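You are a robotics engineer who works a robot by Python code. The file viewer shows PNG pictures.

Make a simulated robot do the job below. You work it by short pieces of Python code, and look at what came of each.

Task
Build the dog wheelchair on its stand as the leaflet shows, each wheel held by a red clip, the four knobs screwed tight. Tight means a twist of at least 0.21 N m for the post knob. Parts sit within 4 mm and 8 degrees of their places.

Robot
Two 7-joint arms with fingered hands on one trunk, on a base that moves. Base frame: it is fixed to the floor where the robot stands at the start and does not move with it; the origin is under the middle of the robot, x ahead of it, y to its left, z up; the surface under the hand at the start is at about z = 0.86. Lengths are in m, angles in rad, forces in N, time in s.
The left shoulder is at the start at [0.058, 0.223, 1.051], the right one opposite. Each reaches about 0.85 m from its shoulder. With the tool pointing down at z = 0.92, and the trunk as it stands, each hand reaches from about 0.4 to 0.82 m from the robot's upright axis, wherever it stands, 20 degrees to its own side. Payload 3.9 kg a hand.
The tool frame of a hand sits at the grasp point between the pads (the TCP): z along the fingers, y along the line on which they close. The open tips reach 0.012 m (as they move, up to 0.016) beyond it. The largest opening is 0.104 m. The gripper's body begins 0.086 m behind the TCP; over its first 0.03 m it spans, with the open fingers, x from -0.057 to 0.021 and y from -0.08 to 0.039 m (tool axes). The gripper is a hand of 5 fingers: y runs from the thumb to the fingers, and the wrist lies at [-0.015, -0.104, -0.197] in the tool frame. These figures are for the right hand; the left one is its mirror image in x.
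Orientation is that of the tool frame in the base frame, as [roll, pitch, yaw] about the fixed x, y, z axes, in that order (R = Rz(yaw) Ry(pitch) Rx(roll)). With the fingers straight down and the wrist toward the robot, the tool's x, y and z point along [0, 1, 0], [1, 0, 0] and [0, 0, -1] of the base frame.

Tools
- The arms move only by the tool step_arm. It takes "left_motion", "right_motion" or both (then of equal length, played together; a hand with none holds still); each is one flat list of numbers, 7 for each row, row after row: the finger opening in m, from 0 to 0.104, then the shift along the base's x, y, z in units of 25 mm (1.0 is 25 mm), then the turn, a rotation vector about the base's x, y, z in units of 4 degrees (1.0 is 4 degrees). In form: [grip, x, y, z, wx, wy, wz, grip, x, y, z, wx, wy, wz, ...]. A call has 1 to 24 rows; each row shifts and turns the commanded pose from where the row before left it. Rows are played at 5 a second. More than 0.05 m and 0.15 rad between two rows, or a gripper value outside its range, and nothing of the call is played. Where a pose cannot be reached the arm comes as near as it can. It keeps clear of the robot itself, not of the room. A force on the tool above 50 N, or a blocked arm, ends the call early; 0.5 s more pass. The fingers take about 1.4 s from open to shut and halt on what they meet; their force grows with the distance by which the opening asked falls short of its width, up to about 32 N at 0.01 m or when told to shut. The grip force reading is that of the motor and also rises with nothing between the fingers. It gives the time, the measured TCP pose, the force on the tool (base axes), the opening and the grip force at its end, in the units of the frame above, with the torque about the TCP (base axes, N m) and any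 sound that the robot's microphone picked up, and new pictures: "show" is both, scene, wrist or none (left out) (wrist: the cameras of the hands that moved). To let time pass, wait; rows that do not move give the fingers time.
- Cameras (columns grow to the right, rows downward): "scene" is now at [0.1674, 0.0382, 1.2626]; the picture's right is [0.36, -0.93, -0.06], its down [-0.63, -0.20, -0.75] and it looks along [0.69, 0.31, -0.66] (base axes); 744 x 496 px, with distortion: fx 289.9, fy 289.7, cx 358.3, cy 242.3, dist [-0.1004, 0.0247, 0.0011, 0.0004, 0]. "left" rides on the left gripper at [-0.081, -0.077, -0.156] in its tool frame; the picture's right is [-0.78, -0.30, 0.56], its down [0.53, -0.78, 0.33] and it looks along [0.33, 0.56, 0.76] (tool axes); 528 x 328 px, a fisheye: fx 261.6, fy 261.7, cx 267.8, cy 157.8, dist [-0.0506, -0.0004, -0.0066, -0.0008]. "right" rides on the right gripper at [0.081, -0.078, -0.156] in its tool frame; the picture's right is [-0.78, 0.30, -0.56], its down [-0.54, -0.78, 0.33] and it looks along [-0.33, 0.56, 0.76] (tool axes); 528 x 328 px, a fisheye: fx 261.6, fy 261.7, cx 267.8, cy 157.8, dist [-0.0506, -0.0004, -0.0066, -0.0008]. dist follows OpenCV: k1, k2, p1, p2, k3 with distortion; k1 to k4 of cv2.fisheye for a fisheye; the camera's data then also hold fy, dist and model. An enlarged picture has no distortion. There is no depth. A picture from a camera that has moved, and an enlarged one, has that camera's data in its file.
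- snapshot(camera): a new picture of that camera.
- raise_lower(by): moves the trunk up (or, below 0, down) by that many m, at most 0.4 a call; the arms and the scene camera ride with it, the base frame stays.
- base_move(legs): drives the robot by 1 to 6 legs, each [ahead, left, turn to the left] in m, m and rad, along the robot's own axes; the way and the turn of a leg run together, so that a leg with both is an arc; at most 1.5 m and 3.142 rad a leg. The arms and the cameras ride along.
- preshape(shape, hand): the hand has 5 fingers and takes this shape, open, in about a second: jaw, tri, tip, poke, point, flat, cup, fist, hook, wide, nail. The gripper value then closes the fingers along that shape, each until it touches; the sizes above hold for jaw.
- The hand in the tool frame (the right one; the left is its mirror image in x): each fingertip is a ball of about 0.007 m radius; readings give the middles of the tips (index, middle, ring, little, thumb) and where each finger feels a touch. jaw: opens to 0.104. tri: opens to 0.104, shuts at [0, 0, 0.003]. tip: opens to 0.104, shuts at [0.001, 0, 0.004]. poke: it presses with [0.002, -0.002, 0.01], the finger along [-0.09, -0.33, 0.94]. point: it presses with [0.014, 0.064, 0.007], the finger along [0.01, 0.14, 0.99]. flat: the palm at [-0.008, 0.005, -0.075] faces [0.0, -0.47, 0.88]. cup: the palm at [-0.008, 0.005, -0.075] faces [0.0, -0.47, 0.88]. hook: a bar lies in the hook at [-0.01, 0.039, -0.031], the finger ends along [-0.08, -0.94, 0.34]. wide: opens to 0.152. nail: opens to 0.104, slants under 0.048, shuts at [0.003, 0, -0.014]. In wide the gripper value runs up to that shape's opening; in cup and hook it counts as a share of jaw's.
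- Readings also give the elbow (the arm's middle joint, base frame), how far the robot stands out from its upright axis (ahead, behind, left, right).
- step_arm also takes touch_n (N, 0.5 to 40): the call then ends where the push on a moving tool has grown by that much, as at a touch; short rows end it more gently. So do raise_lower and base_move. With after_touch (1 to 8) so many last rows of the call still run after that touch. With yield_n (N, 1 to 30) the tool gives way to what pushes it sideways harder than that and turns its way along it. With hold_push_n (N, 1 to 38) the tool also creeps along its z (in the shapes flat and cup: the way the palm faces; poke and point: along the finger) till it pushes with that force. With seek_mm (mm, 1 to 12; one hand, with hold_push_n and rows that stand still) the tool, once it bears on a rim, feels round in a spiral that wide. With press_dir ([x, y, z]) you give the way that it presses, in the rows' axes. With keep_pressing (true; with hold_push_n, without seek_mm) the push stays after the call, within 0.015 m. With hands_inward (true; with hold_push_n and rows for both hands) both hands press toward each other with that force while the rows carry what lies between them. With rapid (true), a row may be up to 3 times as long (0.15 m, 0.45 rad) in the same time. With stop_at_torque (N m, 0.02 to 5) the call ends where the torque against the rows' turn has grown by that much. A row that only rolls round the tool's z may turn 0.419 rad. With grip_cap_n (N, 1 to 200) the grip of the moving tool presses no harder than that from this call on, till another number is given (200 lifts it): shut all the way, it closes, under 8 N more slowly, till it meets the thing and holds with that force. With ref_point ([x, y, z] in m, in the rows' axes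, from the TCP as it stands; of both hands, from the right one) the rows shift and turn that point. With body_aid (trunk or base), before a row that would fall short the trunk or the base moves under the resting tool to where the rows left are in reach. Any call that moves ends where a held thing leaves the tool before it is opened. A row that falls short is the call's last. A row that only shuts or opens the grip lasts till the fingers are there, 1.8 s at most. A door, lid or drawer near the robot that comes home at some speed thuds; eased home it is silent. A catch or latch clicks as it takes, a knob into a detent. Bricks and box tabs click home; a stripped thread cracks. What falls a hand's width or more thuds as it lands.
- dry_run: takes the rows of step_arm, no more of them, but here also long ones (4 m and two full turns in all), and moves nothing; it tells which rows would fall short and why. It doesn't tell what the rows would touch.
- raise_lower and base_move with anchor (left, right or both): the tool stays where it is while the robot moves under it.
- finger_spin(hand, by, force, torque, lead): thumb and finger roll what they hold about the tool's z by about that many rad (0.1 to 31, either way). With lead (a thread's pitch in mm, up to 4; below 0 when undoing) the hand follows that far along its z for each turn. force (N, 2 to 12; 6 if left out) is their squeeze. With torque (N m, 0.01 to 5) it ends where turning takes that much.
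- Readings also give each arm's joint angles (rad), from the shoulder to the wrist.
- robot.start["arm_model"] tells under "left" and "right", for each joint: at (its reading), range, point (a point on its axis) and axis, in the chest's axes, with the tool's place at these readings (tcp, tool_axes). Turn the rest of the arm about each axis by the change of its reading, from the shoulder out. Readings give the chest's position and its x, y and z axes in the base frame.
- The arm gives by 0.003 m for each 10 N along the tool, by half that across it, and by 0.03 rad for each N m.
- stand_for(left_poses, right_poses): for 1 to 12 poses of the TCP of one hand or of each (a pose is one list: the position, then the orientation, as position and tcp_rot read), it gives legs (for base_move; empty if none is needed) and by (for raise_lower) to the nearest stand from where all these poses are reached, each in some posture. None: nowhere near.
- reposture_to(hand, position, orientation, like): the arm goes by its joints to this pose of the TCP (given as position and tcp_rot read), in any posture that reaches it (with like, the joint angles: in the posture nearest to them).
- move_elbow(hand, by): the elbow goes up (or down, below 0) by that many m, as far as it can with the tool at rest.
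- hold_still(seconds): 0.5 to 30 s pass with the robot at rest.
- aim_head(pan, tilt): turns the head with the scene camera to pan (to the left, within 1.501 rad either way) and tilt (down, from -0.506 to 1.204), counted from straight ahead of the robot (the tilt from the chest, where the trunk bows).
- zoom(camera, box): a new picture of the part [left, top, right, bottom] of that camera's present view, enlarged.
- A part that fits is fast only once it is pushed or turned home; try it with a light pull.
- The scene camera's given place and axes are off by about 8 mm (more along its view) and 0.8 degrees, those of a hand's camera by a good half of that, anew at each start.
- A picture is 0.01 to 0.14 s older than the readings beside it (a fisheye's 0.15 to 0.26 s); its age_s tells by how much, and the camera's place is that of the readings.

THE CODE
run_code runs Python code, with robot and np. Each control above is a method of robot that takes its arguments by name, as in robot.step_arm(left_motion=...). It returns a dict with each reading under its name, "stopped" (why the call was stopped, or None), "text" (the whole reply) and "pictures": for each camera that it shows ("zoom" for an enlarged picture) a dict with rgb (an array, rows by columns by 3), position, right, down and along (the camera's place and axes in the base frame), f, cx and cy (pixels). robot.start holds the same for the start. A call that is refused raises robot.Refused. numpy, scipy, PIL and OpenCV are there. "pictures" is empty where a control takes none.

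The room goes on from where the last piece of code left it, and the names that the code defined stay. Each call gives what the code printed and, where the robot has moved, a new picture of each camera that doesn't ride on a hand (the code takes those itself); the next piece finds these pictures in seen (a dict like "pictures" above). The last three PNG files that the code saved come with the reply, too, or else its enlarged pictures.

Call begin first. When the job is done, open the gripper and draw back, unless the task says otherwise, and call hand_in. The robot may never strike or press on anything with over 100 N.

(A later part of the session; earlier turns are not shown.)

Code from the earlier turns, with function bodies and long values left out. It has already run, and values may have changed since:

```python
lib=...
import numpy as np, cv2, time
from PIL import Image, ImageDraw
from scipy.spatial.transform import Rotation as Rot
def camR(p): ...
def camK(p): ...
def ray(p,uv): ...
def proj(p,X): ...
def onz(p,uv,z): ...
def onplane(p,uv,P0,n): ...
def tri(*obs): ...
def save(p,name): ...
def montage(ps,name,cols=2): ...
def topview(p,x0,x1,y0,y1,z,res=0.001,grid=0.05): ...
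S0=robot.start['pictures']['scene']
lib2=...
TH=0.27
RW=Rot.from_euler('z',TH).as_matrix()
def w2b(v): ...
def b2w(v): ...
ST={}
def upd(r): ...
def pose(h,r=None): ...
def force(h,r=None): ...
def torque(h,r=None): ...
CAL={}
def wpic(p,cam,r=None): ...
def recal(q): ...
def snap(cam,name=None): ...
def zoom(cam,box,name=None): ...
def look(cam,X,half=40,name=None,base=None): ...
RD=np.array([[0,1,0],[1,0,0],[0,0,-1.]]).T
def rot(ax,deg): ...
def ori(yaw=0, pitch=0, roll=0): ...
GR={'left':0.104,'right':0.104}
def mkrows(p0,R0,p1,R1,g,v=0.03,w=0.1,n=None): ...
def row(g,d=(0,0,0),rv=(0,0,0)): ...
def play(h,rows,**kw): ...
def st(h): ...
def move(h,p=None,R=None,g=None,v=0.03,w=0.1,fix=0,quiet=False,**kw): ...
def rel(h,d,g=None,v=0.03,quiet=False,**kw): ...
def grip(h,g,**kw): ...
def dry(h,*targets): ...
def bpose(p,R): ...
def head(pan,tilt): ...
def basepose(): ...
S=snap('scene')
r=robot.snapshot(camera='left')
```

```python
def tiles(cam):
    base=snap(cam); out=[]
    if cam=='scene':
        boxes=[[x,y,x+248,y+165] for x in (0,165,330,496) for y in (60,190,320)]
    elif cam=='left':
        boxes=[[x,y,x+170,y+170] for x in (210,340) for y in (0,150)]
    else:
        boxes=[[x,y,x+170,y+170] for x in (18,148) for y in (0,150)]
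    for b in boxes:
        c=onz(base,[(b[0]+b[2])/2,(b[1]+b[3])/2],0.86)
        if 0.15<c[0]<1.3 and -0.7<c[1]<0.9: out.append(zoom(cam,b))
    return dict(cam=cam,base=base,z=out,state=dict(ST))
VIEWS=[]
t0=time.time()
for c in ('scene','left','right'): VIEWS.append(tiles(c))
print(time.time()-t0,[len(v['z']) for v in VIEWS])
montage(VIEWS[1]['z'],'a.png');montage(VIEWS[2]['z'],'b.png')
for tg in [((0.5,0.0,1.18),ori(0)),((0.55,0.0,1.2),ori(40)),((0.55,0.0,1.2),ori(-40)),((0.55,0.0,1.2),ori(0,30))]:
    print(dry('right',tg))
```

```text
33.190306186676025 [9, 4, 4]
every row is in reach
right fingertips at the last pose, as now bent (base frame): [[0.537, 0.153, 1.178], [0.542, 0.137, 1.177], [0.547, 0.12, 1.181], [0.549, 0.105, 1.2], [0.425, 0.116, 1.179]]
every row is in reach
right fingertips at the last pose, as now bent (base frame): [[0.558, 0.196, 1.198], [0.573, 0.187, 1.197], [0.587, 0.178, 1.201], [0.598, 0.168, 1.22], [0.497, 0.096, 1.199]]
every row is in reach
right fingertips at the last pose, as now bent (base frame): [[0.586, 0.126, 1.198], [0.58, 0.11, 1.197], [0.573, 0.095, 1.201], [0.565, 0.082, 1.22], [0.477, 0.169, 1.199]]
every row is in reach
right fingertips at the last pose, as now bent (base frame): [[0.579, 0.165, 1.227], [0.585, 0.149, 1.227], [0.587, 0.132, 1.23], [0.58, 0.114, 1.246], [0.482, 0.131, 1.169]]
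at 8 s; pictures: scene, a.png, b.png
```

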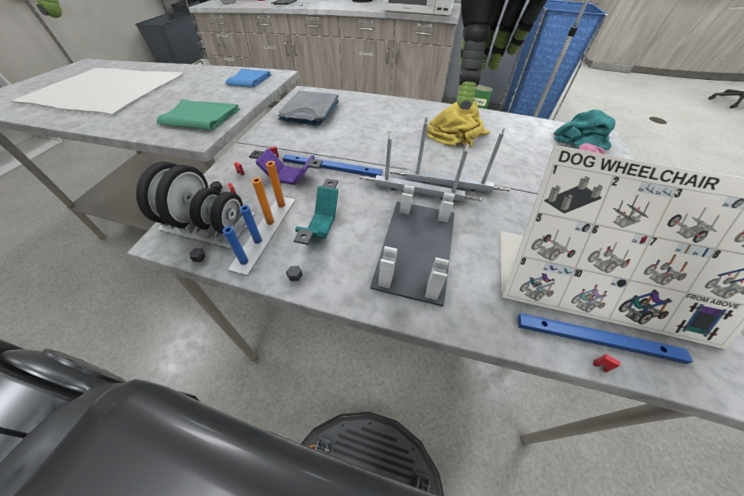

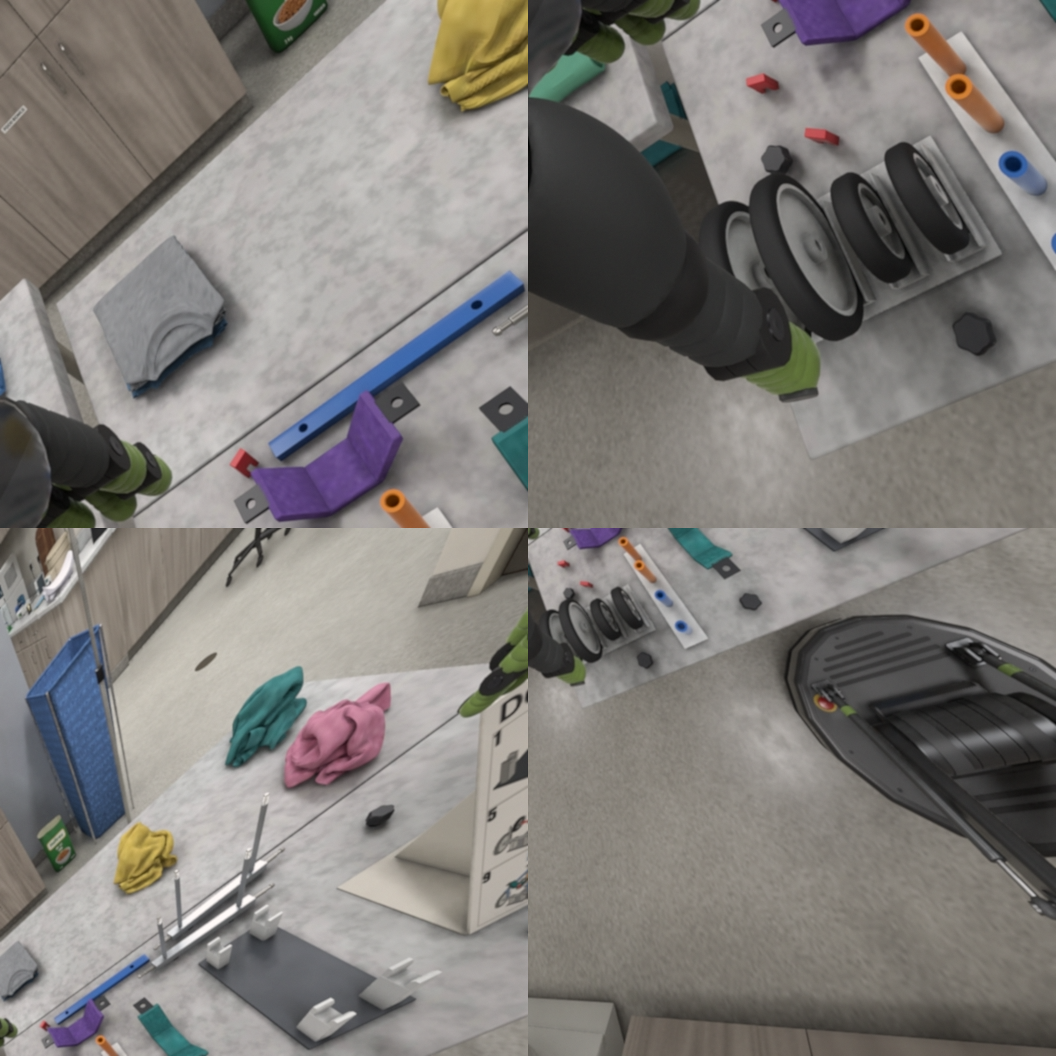

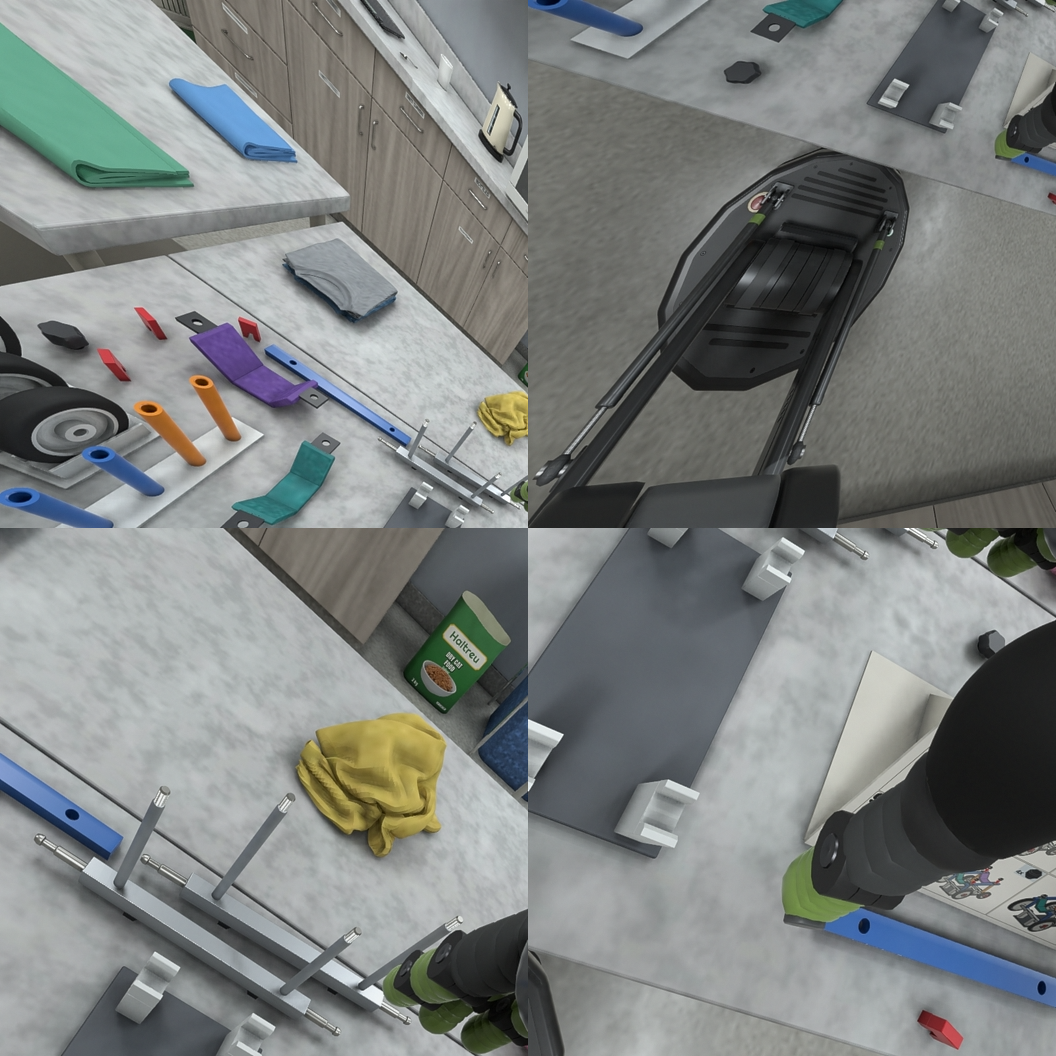

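```python
def tiles(cam):
    base=snap(cam); out=[]
    if cam=='scene':
        boxes=[[x,y,x+248,y+165] for x in (20,250,476) for y in (70,230)]
    elif cam=='left':
        boxes=[[230,0,390,160],[230,140,390,300],[330,60,480,210]]
    else:
        boxes=[[138,0,298,160],[138,140,298,300],[48,60,198,210]]
    for b in boxes:
        c=onz(base,[(b[0]+b[2])/2,(b[1]+b[3])/2],0.86)
        if 0.2<c[0]<1.3 and -0.7<c[1]<0.9: out.append(zoom(cam,b))
    return dict(cam=cam,base=base,z=out,state=dict(ST))
for p,R in [((0.55,0.05,1.19),ori(0)),((0.58,0.05,1.2),ori(45)),((0.58,0.08,1.2),ori(-40)),((0.55,0.02,1.22),ori(10,-20,15)),((0.5,0.05,1.2),ori(70,10))]:
    t=dry('right',(p,R))
    if not t.startswith('every'): print(t); continue
    move('right',p,R); robot.hold_still(seconds=0.5); VIEWS.append(tiles('right'))
move('right',(0.42,-0.1,1.3),ori(0))
montage([v['base'] for v in VIEWS[3:]],'a.png',3)
```

```text
right p [0.5483 0.0463 1.191 ] yaw,pitch,roll -0.2 0.1 0.0 F [-0.3 -0.6  1.4] T [-0.02 -0.01 -0.04] gap 0.1036 gf 0.2
right p [0.5807 0.0532 1.1991] yaw,pitch,roll 45.0 -0.2 -0.2 F [-0.1 -0.2  0.7] T [ 0.   -0.02  0.  ] gap 0.1036 gf 0.1
right hand would fall short: row 1 (row 1: the arm would meet the robot's body; short by 0.001 m and 0.07 rad; the last pose is in reach with the trunk moved by 0.05 m; with body_aid the robot looks for a place from which the rows are in reach)
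right fingertips at the last pose, as now bent (base frame): [[0.594, 0.212, 1.198], [0.587, 0.196, 1.197], [0.58, 0.181, 1.201], [0.572, 0.168, 1.219], [0.485, 0.255, 1.198]]
right p [0.5506 0.0191 1.2203] yaw,pitch,roll 9.8 -20.0 15.1 F [ 0.4  0.5 -0.4] T [ 0.    0.01 -0.01] gap 0.1036 gf 0.0
right hand would fall short: row 1 (row 1: joint 7 at its end (1 is at the shoulder); short by 0.015 m and 0.262 rad; another posture of the arm reaches the last pose; with body_aid the robot looks for a place from which the rows are in reach)
right fingertips at the last pose, as now bent (base frame): [[0.467, 0.239, 1.207], [0.484, 0.239, 1.206], [0.501, 0.237, 1.21], [0.515, 0.231, 1.229], [0.464, 0.124, 1.187]]
right p [ 0.421  -0.1002  1.2991] yaw,pitch,roll -0.1 0.0 0.2 F [ 0.4  0.2 -0.3] T [ 0.02 -0.01  0.01] gap 0.1036 gf 0.1
at 19 s; pictures: scene, a.png
```

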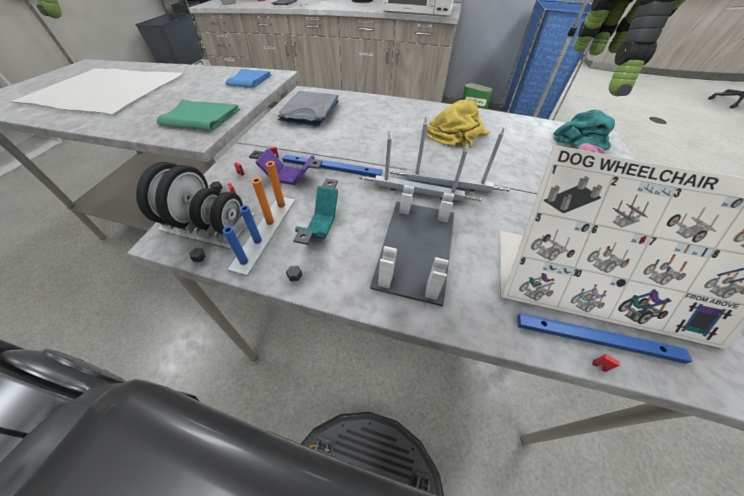

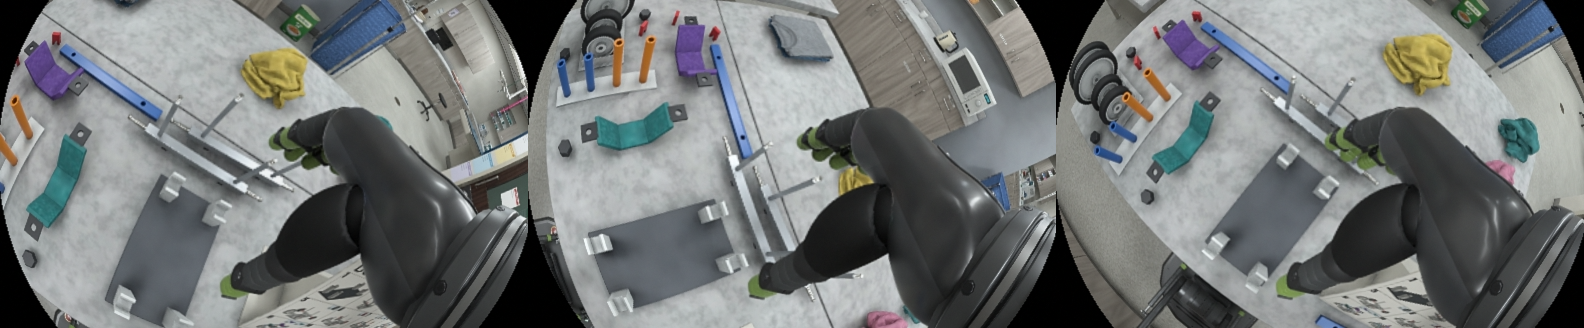

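```python
n0=len(VIEWS)
for p,R in [((0.55,0.42,1.19),ori(0)),((0.58,0.35,1.18),ori(-45)),((0.58,0.38,1.18),ori(40)),((0.6,0.45,1.2),ori(-10,-20,-15)),((0.55,0.3,1.18),ori(-70,10)),((0.62,0.58,1.15),ori(0))]:
    t=dry('left',(p,R))
    if not t.startswith('every'): print(t); continue
    move('left',p,R); robot.hold_still(seconds=0.5); VIEWS.append(tiles('left'))
move('left',(0.42,0.45,1.3),ori(0))
for pan,tilt in [(0,0.7),(0.7,0.7),(0.3,1.0)]:
    head(pan,tilt); robot.hold_still(seconds=0.5); VIEWS.append(tiles('scene'))
montage([v['base'] for v in VIEWS[n0:-3]],'a.png',3)
```

```text
left p [0.55   0.4205 1.1908] yaw,pitch,roll -0.0 -0.0 0.2 F [ 0.4 -0.3  0.6] T [-0.01  0.03  0.02] gap 0.1037 gf 0.0
left p [0.5798 0.3482 1.1802] yaw,pitch,roll -45.0 -0.0 -0.1 F [-0.4 -0.7 -0.1] T [ 0.01 -0.01  0.02] gap 0.1037 gf 0.0
left p [0.5795 0.3773 1.1799] yaw,pitch,roll 40.3 -0.1 -0.2 F [0.3 0.  1.2] T [ 0.02  0.03 -0.01] gap 0.1037 gf 0.1
left hand would fall short: row 1 (row 1: joint 1, 2 at its end (1 is at the shoulder); short by 0.02 m and 0.244 rad; no clear posture reaches the last pose from here; it does with the base 0.2 m ahead and 0.0 to the left; it does with the tool turned by [0.384, -0.349, -0.017] rad about the base axes; with body_aid the robot looks for a place from which the rows are in reach)
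left fingertips at the last pose, as now bent (base frame): [[0.512, 0.589, 1.18], [0.511, 0.605, 1.174], [0.512, 0.622, 1.173], [0.513, 0.642, 1.187], [0.401, 0.595, 1.217]]
left p [0.5495 0.3007 1.1791] yaw,pitch,roll -70.3 10.1 0.1 F [ 0.2 -1.2 -0.1] T [ 0.01 -0.02 -0.01] gap 0.1037 gf 0.1
left hand would fall short: row 1 (row 1: joint 1 at its end (1 is at the shoulder); short by 0.022 m and 0.087 rad; no clear posture reaches the last pose from here; it does with the base 0.1 m ahead and 0.0 to the left; it does with the tool turned by [0.506, 0.14, 0.0] rad about the base axes; with body_aid the robot looks for a place from which the rows are in reach)
left fingertips at the last pose, as now bent (base frame): [[0.5, 0.736, 1.148], [0.496, 0.753, 1.147], [0.493, 0.769, 1.151], [0.486, 0.783, 1.17], [0.386, 0.71, 1.148]]
left p [0.4198 0.4506 1.3014] yaw,pitch,roll 0.3 0.2 0.1 F [-0.5  0.8 -0.2] T [ 0.04 -0.02  0.01] gap 0.1037 gf 0.0
at 42 s; pictures: scene, a.png
```

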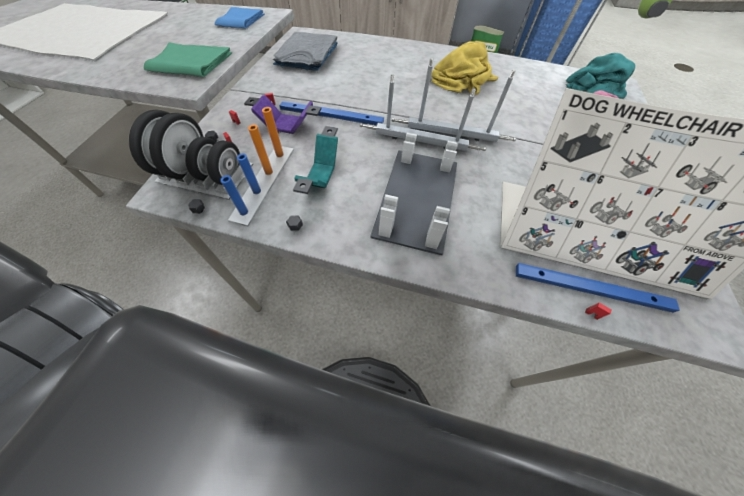

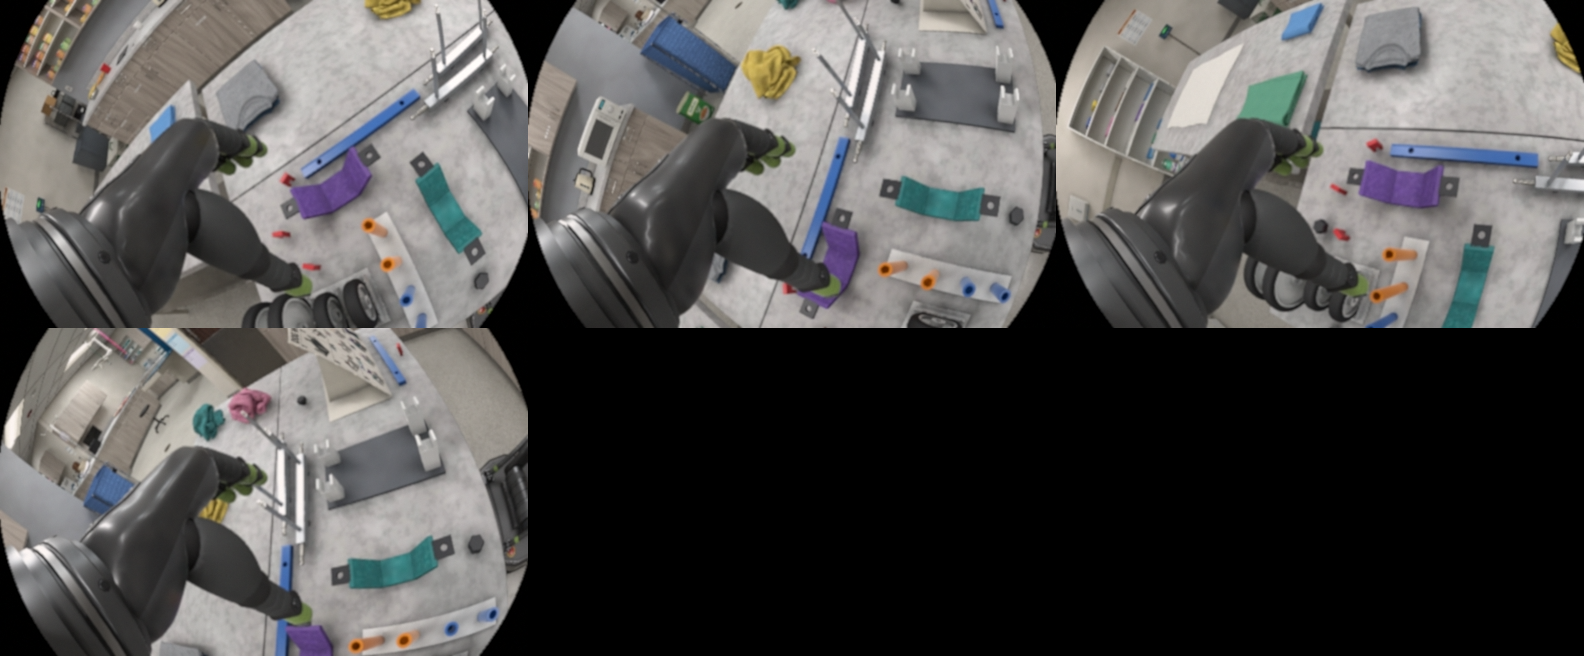

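```python
from scipy.optimize import least_squares
X0,X1,Y0,Y1=0.30,1.25,-0.65,0.69
def rect(p,z,res=0.001):
    xs=np.arange(X1,X0,-res);ys=np.arange(Y1,Y0,-res)
    X,Y=np.meshgrid(xs,ys,indexing='ij')
    P=np.c_[X.ravel(),Y.ravel(),np.full(X.size,z)]
    u=proj(p,P).reshape(*X.shape,2).astype(np.float32)
    rgb=p['rgb'];g=cv2.cvtColor(rgb,cv2.COLOR_RGB2GRAY).astype(np.float32)
    sat=rgb.max(2).astype(int)-rgb.min(2)
    ok=((sat<28)&(g>105)).astype(np.uint8)
    im=cv2.remap(np.log(g+5),u[...,0],u[...,1],cv2.INTER_LINEAR,borderMode=cv2.BORDER_REPLICATE)
    m=cv2.remap(ok,u[...,0],u[...,1],cv2.INTER_NEAREST,borderValue=0)
    gx=np.linalg.norm(np.gradient(u,axis=0),axis=2);gy=np.linalg.norm(np.gradient(u,axis=1),axis=2)
    m&=(np.minimum(gx,gy)>0.45).astype(np.uint8)
    b=cv2.GaussianBlur(im,(0,0),1.3)-cv2.GaussianBlur(im,(0,0),6)
    m&=(np.abs(b)<0.12).astype(np.uint8)
    return b,m
def matches(views,z,S,h=22,thr=0.8):
    pics=[(i,p) for i,v in enumerate(views) for p in v['z']]
    RS=[rect(p,z) for i,p in pics]
    full=[cv2.erode(m,np.ones((2*h+7,2*h+7),np.uint8),borderValue=0) for b,m in RS]
    M=[]
    for a in range(len(pics)):
        for b in range(a+1,len(pics)):
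            if pics[a][0]==pics[b][0]: continue
            f=full[a]&full[b]
            rr,cc=np.nonzero(f[::30,::30]);rr*=30;cc*=30
            idx=np.random.permutation(len(rr))[:25]
            for r,c in zip(rr[idx],cc[idx]):
                if r-h-S<0 or c-h-S<0 or r+h+S>=f.shape[0] or c+h+S>=f.shape[1]: continue
                T=RS[a][0][r-h:r+h+1,c-h:c+h+1];I=RS[b][0][r-h-S:r+h+S+1,c-h-S:c+h+S+1]
                C=cv2.matchTemplate(I,T,cv2.TM_CCOEFF_NORMED);_,mx,_,(j,i)=cv2.minMaxLoc(C)
                if mx<thr or i in(0,2*S) or j in(0,2*S): continue
                di=0.5*(C[i-1,j]-C[i+1,j])/(C[i-1,j]-2*mx+C[i+1,j]);dj=0.5*(C[i,j-1]-C[i,j+1])/(C[i,j-1]-2*mx+C[i,j+1])
                Pa=[X1-r*0.001,Y1-c*0.001,z];Pb=[X1-(r+i-S+di)*0.001,Y1-(c+j-S+dj)*0.001,z]
                out=[]
                for k,P in ((a,Pa),(b,Pb)):
                    p=pics[k][1];u=proj(p,P);d=np.array([(u[0]-p['cx'])/p['f'],(u[1]-p['cy'])/p['f'],1.]);out+=[pics[k][0],d]
                M.append(out)
    return M
t0=time.time();M=matches(VIEWS,0.86,24);print(len(M),time.time()-t0)
CAMS=['scene','left','right']
def solve(views,M,sp=0.0006,sr=0.0015):
    ia=np.array([m[0] for m in M]);ib=np.array([m[2] for m in M]);da=np.array([m[1] for m in M]);db=np.array([m[3] for m in M])
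    n=len(views);P0=np.array([v['base']['pos0'] for v in views]);R0=np.array([v['base']['R0'] for v in views]);ci=np.array([CAMS.index(v['cam']) for v in views])
    def f(x):
        c=x[:18].reshape(3,6)[ci]+x[19:].reshape(n,6)
        P=P0+np.einsum('nij,nj->ni',R0,c[:,:3]);R=R0@Rot.from_rotvec(c[:,3:]).as_matrix()
        def hit(i,d):
            w=np.einsum('nij,nj->ni',R[i],d);return (P[i]+w*((x[18]-P[i,2])/w[:,2])[:,None])[:,:2]
        e=(hit(ia,da)-hit(ib,db)).ravel()/0.0005
        e=np.sign(e)*np.sqrt(2*(np.sqrt(1+e*e)-1))*0.5
        return np.r_[e,(x[:18].reshape(3,6)/([0.006]*3+[0.012]*3)).ravel(),(x[19:].reshape(n,6)/([sp]*3+[sr]*3)).ravel(),(x[18]-0.86)/0.01]
    x=np.zeros(19+6*n);x[18]=0.86
    s=least_squares(f,x,x_scale=0.001);x=s.x
    cov=np.linalg.inv(s.jac.T@s.jac);sd=np.sqrt(np.diag(cov))
    print('med res mm',np.median(np.abs(s.fun[:2*len(M)]))*1.0,'z',x[18],sd[18])
    for k,c in enumerate(CAMS): print(c,x[6*k:6*k+3]*1000,np.degrees(x[6*k+3:6*k+6]),'sd',sd[6*k:6*k+3]*1000,np.degrees(sd[6*k+3:6*k+6]))
    print(np.c_[ci,np.bincount(np.r_[ia,ib],minlength=n),x[19:].reshape(n,6)*([1000]*3+[57.3]*3)].round(2))
    return x
x=solve(VIEWS,M)
```

```text
4409 22.2825710773468
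med res mm 0.11479087614621886 z 0.8609523231316623 0.0014428927290105105
scene [-2.1624  4.6656 -4.2846] [ 0.3099 -0.2208 -0.4482] sd [0.8058 1.078  1.1427] [0.0468 0.0745 0.0784]
left [-3.3789 -2.6346 -3.4241] [ 0.769  -0.1214  0.0584] sd [0.9134 0.6491 1.0217] [0.0664 0.0561 0.078 ]
right [ 1.9481 -1.1544  8.8121] [-0.2832  0.2218 -0.617 ] sd [0.8627 0.7273 1.1107] [0.064  0.0615 0.0851]
[[   0.   1397.      0.01   -0.08   -0.09   -0.     -0.01    0.  ]
 [   1.    516.     -0.17   -0.28   -0.73   -0.06    0.03   -0.02]
 [   2.    622.      0.13   -0.62    0.18   -0.06    0.03   -0.01]
 [   2.    693.     -0.29    0.08   -0.45    0.01   -0.01    0.04]
 [   2.    707.      0.27    0.25   -0.09   -0.02   -0.04   -0.07]
 [   2.    634.     -0.09    0.28    0.46    0.06    0.02    0.02]
 [   1.    620.     -0.13    0.43    0.65   -0.09    0.01   -0.02]
 [   1.    550.      0.6    -0.7     0.02    0.03   -0.01    0.13]
 [   1.    444.     -0.29    0.15   -0.13    0.05   -0.     -0.1 ]
 [   1.    406.     -0.05    0.39    0.16    0.08   -0.03    0.01]
 [   0.    663.     -0.46   -0.03   -0.02   -0.02    0.     -0.01]
 [   0.    826.      0.38    0.09    0.27   -0.      0.01   -0.  ]
 [   0.    740.      0.05    0.07   -0.2     0.02   -0.01    0.  ]]
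at 42 s; pictures: none, as the robot has not moved
```

```python
for k,c in enumerate(CAMS): CAL[c]=(x[6*k:6*k+3].copy(),x[6*k+3:6*k+6].copy())
XCAL=x.copy()
for v in VIEWS:
    recal(v['base'])
    for p in v['z']: recal(p)
lib3=r'''
def planeview(p,C,eu,ev,hw,hh,res,grid=None,lab=True):
    """image of plane through C; eu = picture right, ev = picture up"""
    C=np.array(C,float);eu=np.array(eu,float);ev=np.array(ev,float)
    a=np.arange(-hw,hw,res);b=np.arange(hh,-hh,-res);A,B=np.meshgrid(a,b)
    u=proj(p,C+A.reshape(-1,1)*eu+B.reshape(-1,1)*ev).reshape(*A.shape,2).astype(np.float32)
    im=cv2.remap(p['rgb'],u[...,0],u[...,1],cv2.INTER_CUBIC)
    if grid:
        ov=im.copy();cu=C@eu;cv_=C@ev;su=eu[np.argmax(abs(eu))];sv=ev[np.argmax(abs(ev))]
        T=[]
        for g in np.arange(np.ceil((cu-hw)/grid)*grid,cu+hw,grid):
            c=int(round((g-cu+hw)/res));cv2.line(ov,(c,0),(c,im.shape[0]),(0,255,255),1);T.append(('%d'%round(g*1000*np.sign(su)),(c+2,11)))
        for g in np.arange(np.ceil((cv_-hh)/grid)*grid,cv_+hh,grid):
            r=int(round((cv_+hh-g)/res));cv2.line(ov,(0,r),(im.shape[1],r),(0,255,255),1);T.append(('%d'%round(g*1000*np.sign(sv)),(2,r-2)))
        im=cv2.addWeighted(im,0.7,ov,0.3,0)
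        for t,q in T: cv2.putText(im,t,q,0,0.38,(255,255,0),1,cv2.LINE_AA)
    return im
def top(p,C,hw,hh=None,res=None,grid=0.01):
    hh=hh or hw; res=res or hw/250
    return planeview(p,C,(0,-1,0),(1,0,0),hw,hh,res,grid)
def front(p,C,hw,hh=None,res=None,grid=0.01):
    hh=hh or hw; res=res or hw/250
    return planeview(p,C,(0,-1,0),(0,0,1),hw,hh,res,grid)
def side(p,C,hw,hh=None,res=None,grid=0.01):
    hh=hh or hw; res=res or hw/250
    return planeview(p,C,(1,0,0),(0,0,1),hw,hh,res,grid)
def virt(p,X,half,N=400):
    """virtual pinhole camera aimed at X, upright"""
    d=np.array(X,float)-p['position'];D=np.linalg.norm(d);d/=D
    up=np.array([0.3,0,1.]) if abs(d[2])<0.75 else np.array([1.,0,0])
    r=np.cross(d,up);r/=np.linalg.norm(r);dn=np.cross(d,r)
    q=dict(position=np.array(p['position']),right=r,down=dn,along=d,f=N/2/half*D,cx=N/2,cy=N/2)
    U,V=np.meshgrid(np.arange(N),np.arange(N))
    P=q['position']+D*(d+((U.reshape(-1,1)-N/2)*r+(V.reshape(-1,1)-N/2)*dn)/q['f'])
    u=proj(p,P).reshape(N,N,2).astype(np.float32)
    q['rgb']=cv2.remap(p['rgb'],u[...,0],u[...,1],cv2.INTER_CUBIC)
    return q
def best(X,views,margin=25):
    out=[]
    for v in views:
        c=[]
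        for p in v['z']:
            u=proj(p,X);H,W=p['rgb'].shape[:2];dep=(np.array(X)-p['position'])@p['along']
            if dep>0 and margin<u[0]<W-margin and margin<u[1]<H-margin: c.append((p['f']/dep,p))
        if c: out.append(max(c,key=lambda t:t[0])[1])
    return out
def draw(p,polys=(),pts=(),col=(0,255,0)):
    im=p['rgb'].copy()
    for P in polys:
        u=proj(p,P).reshape(-1,2)
        if np.abs(u).max()<1e4: cv2.polylines(im,[np.round(u*16).astype(np.int32)],False,col,1,cv2.LINE_AA,4)
    for X in pts:
        u=proj(p,X)
        if np.abs(u).max()<1e4: cv2.drawMarker(im,(int(round(u[0])),int(round(u[1]))),(255,0,255),cv2.MARKER_CROSS,12,1)
    return im
def circ(C,r,ax=(0,0,1),n=40):
    ax=np.array(ax,float);ax/=np.linalg.norm(ax);a=np.cross(ax,[1,0.1,0.2]);a/=np.linalg.norm(a);b=np.cross(ax,a);t=np.linspace(0,2*np.pi,n)
    return np.array(C)+r*(np.cos(t)[:,None]*a+np.sin(t)[:,None]*b)
def box(C,size,R=np.eye(3)):
    s=np.array(size)/2;c=np.array([[-1,-1],[1,-1],[1,1],[-1,1],[-1,-1]])
    L=[np.c_[c,np.full(5,k)] for k in(-1,1)]+[np.array([[*q,-1],[*q,1]]) for q in c[:4]]
    return [np.array(C)+(l*s)@R.T for l in L]
'''
open('lib3.py','w').write(lib3);exec(lib3)
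X=(0.75,0.04,0.93)
ps=best(X,VIEWS);print([(p['cam'],p['position']) for p in ps])
V=[virt(p,X,0.2,500) for p in ps]
montage(V[:6],'a.png',3)
X=(0.52,0.04,0.9)
ps=best(X,VIEWS);print([(p['cam'],p['position']) for p in ps])
V2=[virt(p,X,0.17,500) for p in ps]
montage(V2[:6],'b.png',3)
```

```text
[('scene', array([0.0823, 0.0279, 1.3785])), ('left', array([0.3079, 0.3557, 1.4913])), ('right', array([0.3639, 0.091 , 1.41  ])), ('right', array([0.4776, 0.1249, 1.3417])), ('right', array([0.4761, 0.058 , 1.3495])), ('right', array([0.5304, 0.0487, 1.4012])), ('left', array([0.4694, 0.3458, 1.3399])), ('left', array([0.4377, 0.371 , 1.3246])), ('scene', array([0.0948, 0.0037, 1.3909])), ('scene', array([0.0731, 0.0591, 1.3915])), ('scene', array([0.0726, 0.0244, 1.368 ]))]
[('scene', array([0.0823, 0.0279, 1.3785])), ('left', array([0.3079, 0.3557, 1.4913])), ('right', array([0.3639, 0.091 , 1.41  ])), ('right', array([0.4776, 0.1249, 1.3417])), ('right', array([0.4761, 0.058 , 1.3495])), ('right', array([0.5304, 0.0487, 1.4012])), ('left', array([0.4694, 0.3458, 1.3399])), ('left', array([0.4377, 0.371 , 1.3246])), ('scene', array([0.0948, 0.0037, 1.3909])), ('scene', array([0.0731, 0.0591, 1.3915])), ('scene', array([0.0726, 0.0244, 1.368 ]))]
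at 42 s; pictures: a.png, b.png
```

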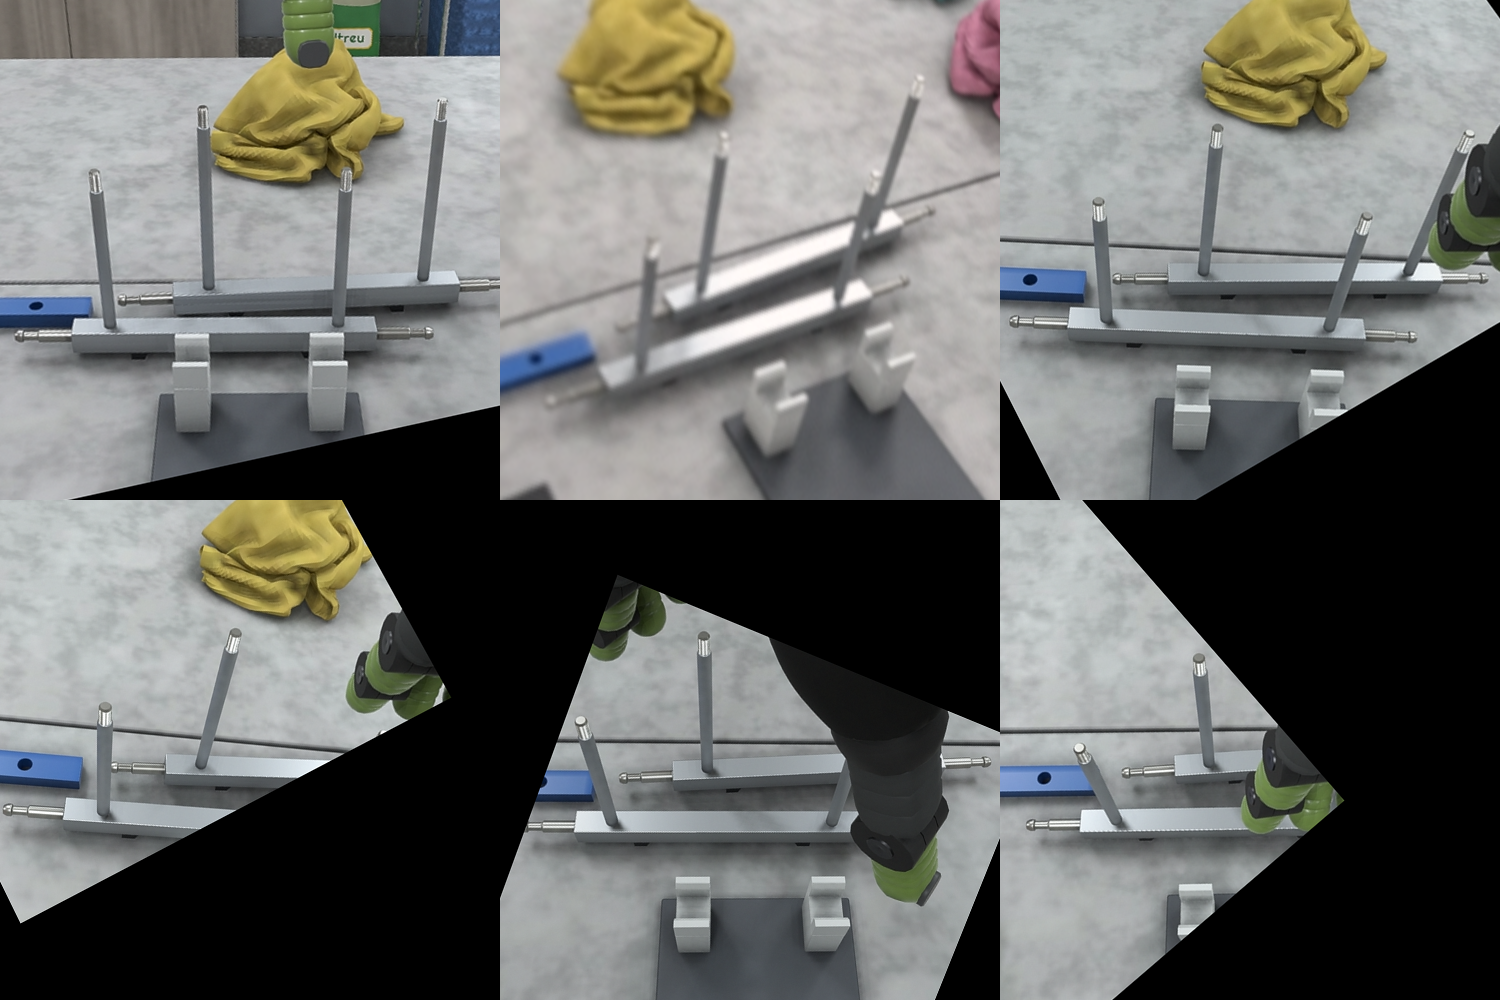

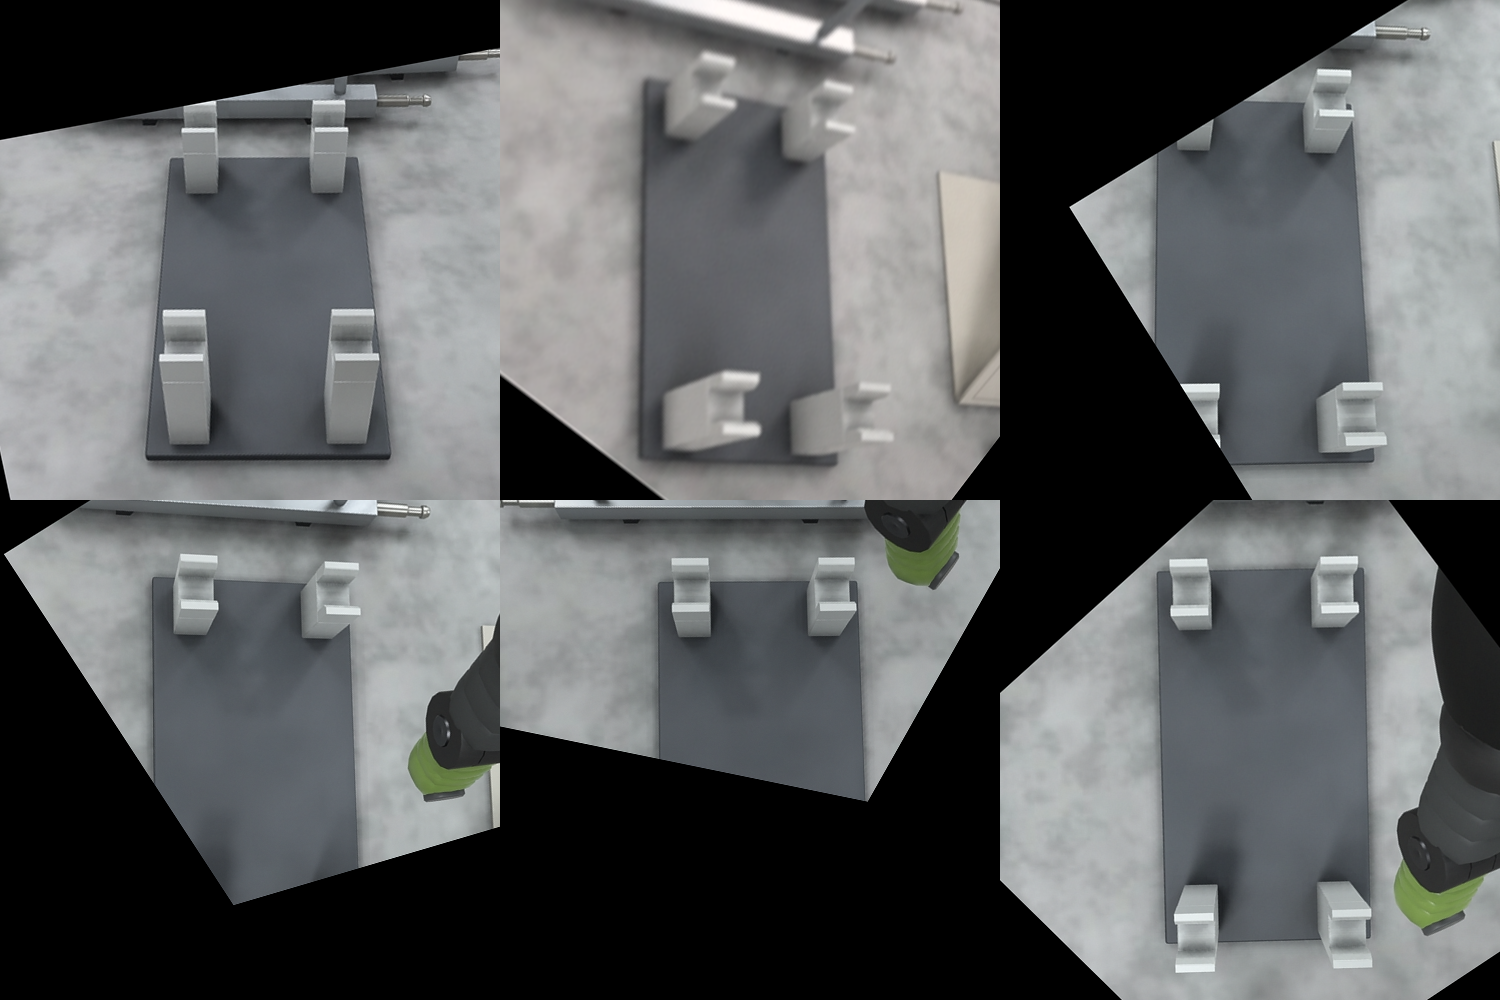

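```python
def T(V,name,*uvs,N=500,cols=3):
    obs=[]
    for u,v in uvs:
        k=int(u//N)+cols*int(v//N);obs.append((V[k],(u%N,v%N)))
    X,e=tri(*obs);print(name,X,'err',(e*1000).round(1));return X
A1Lt=T(V,'A1 post L top',(95,172),(1099,202),(105,707),(580,720),(1079,748))
A1Rt=T(V,'A1 post R top',(347,170),(1367,216),(874,175))
A2Lt=T(V,'A2 post L top',(203,108),(1216,129),(236,634),(704,636),(1199,658))
A2Rt=T(V,'A2 post R top',(443,101),(1469,134),(919,78))
T(V,'A1 tip L',(15,336),(1010,321),(3,810),(1027,826),(546,403))
T(V,'A1 tip R',(433,332),(1417,338),(909,281))
T(V,'A2 tip L',(118,300),(1113,278),(110,767),(619,778),(1121,772))
T(V,'A2 tip R',(1488,279),(992,762),(934,210))
T(V,'A1 bar top front L',(73,333),(1069,324),(64,817),(576,829),(1080,824))
T(V,'A1 bar top back L',(75,319),(1072,307),(67,798),(578,812),(1081,810))
T(V,'A1 bar top front R',(376,331),(1366,335))
T(V,'A1 foot L',(138,358),(1134,347),(129,838),(641,845),(1146,840))
T(V2,'far L pillar top, near-left corner',(181,130),(181,607),(672,608),(1170,612))
T(V2,'far L pillar top, near-right corner',(217,130),(219,608),(711,608),(1210,611))
T(V2,'far L pillar top, far-left corner',(184,101),(180,555),(672,558),(1170,560))
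T(V2,'far R pillar top, near-left corner',(314,130),(1320,116),(326,613),(819,607),(1319,610))
T(V2,'far R pillar top, far-right corner',(345,101),(1351,70),(358,563),(854,558),(1357,557))
T(V2,'near L pillar top, near-left corner',(159,360),(1176,972))
T(V2,'near L pillar top, far-right corner',(206,310),(1220,385),(1213,913),(758,375))
T(V2,'near R pillar top, near-right corner',(379,359),(1386,444),(1372,967))
T(V2,'near R pillar top, far-left corner',(332,309),(1343,383),(1332,910))
T(V2,'plate near-left',(146,455),(1166,942))
T(V2,'plate far-left',(170,158),(153,577),(659,582),(1157,572))
T(V2,'plate far-right',(358,157),(857,581),(1363,568))
```

```text
A1 post L top [0.7056 0.1499 1.0262] err [0.7 0.9 0.4 1.2 0.4]
A1 post R top [ 0.7116 -0.0301  1.0242] err [0.8 0.8 0.5]
A2 post L top [0.7573 0.0748 1.051 ] err [0.6 1.6 0.8 0.3 0.5]
A2 post R top [ 0.7746 -0.1052  1.0493] err [0.1 0.8 0.8]
A1 tip L [0.703  0.2257 0.8789] err [0.4 0.4 0.6 0.8 1.5]
A1 tip R [ 0.709  -0.1051  0.8793] err [0.7 0.4 0.7]
A2 tip L [0.7515 0.1504 0.8786] err [0.5 0.1 1.1 0.6 0.9]
A2 tip R [ 0.7797 -0.1829  0.8742] err [0.6 0.7 0.1]
A1 bar top front L [0.7008 0.1793 0.8831] err [0.5 0.3 1.5 0.6 2.1]
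A1 bar top back L [0.7132 0.1787 0.8882] err [0.3 0.4 0.6 0.2 0.9]
A1 bar top front R [ 0.7057 -0.0602  0.8838] err [0.5 0.5]
A1 foot L [0.6955 0.1279 0.863 ] err [0.5 0.6 0.8 0.9 0.1]
far L pillar top, near-left corner [0.6079 0.0911 0.9311] err [0.2 1.1 0.7 0.4]
far L pillar top, near-right corner [0.6088 0.066  0.9304] err [0.5 0.7 0.6 0.2]
far L pillar top, far-left corner [0.6413 0.0915 0.9307] err [0.1 0.3 0.7 0.3]
far R pillar top, near-left corner [ 0.6093 -0.0043  0.9305] err [0.3 1.7 1.  1.4 1. ]
far R pillar top, far-right corner [ 0.6442 -0.0279  0.9298] err [0.4 0.1 0.7 0.6 0.5]
near L pillar top, near-left corner [0.3866 0.086  0.9565] err [0.2 0.2]
near L pillar top, far-right corner [0.4223 0.0632 0.9551] err [0.7 0.8 0.3 0.9]
near R pillar top, near-right corner [ 0.3891 -0.0329  0.9566] err [0.1 0.4 0.3]
near R pillar top, far-left corner [ 0.4237 -0.0089  0.9562] err [0.1 0.3 0.2]
plate near-left [0.3799 0.1004 0.8678] err [0. 0.]
plate far-left [0.6476 0.1062 0.8683] err [0.5 0.6 0.4 0.5]
plate far-right [ 0.651  -0.0424  0.8678] err [0.7 0.5 0.3]
at 42 s; pictures: none, as the robot has not moved
```

```python
X=(0.46,0.53,0.93)
ps=best(X,VIEWS);print([(p['cam'],p['position']) for p in ps])
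V=[virt(p,X,0.19,500) for p in ps]
montage(V[:9],'a.png',3)
X=(0.5,-0.2,1.0)
ps=best(X,VIEWS,0);print([(p['cam'],p['position']) for p in ps])
ps=[VIEWS[i]['base'] for i in (0,1,2,7,9,10)]
V2=[virt(p,X,0.25,500) for p in ps]
montage(V2[:6],'b.png',3)
```

```text
[('scene', array([0.0823, 0.0279, 1.3785])), ('left', array([0.3079, 0.3557, 1.4913])), ('right', array([0.5304, 0.0487, 1.4012])), ('left', array([0.574 , 0.2681, 1.3399])), ('scene', array([0.0948, 0.0037, 1.3909])), ('scene', array([0.0731, 0.0591, 1.3915])), ('scene', array([0.0726, 0.0244, 1.368 ]))]
[('scene', array([0.0823, 0.0279, 1.3785])), ('right', array([0.3639, 0.091 , 1.41  ])), ('left', array([0.4377, 0.371 , 1.3246])), ('scene', array([0.0948, 0.0037, 1.3909])), ('scene', array([0.0731, 0.0591, 1.3915])), ('scene', array([0.0726, 0.0244, 1.368 ]))]
at 42 s; pictures: a.png, b.png
```

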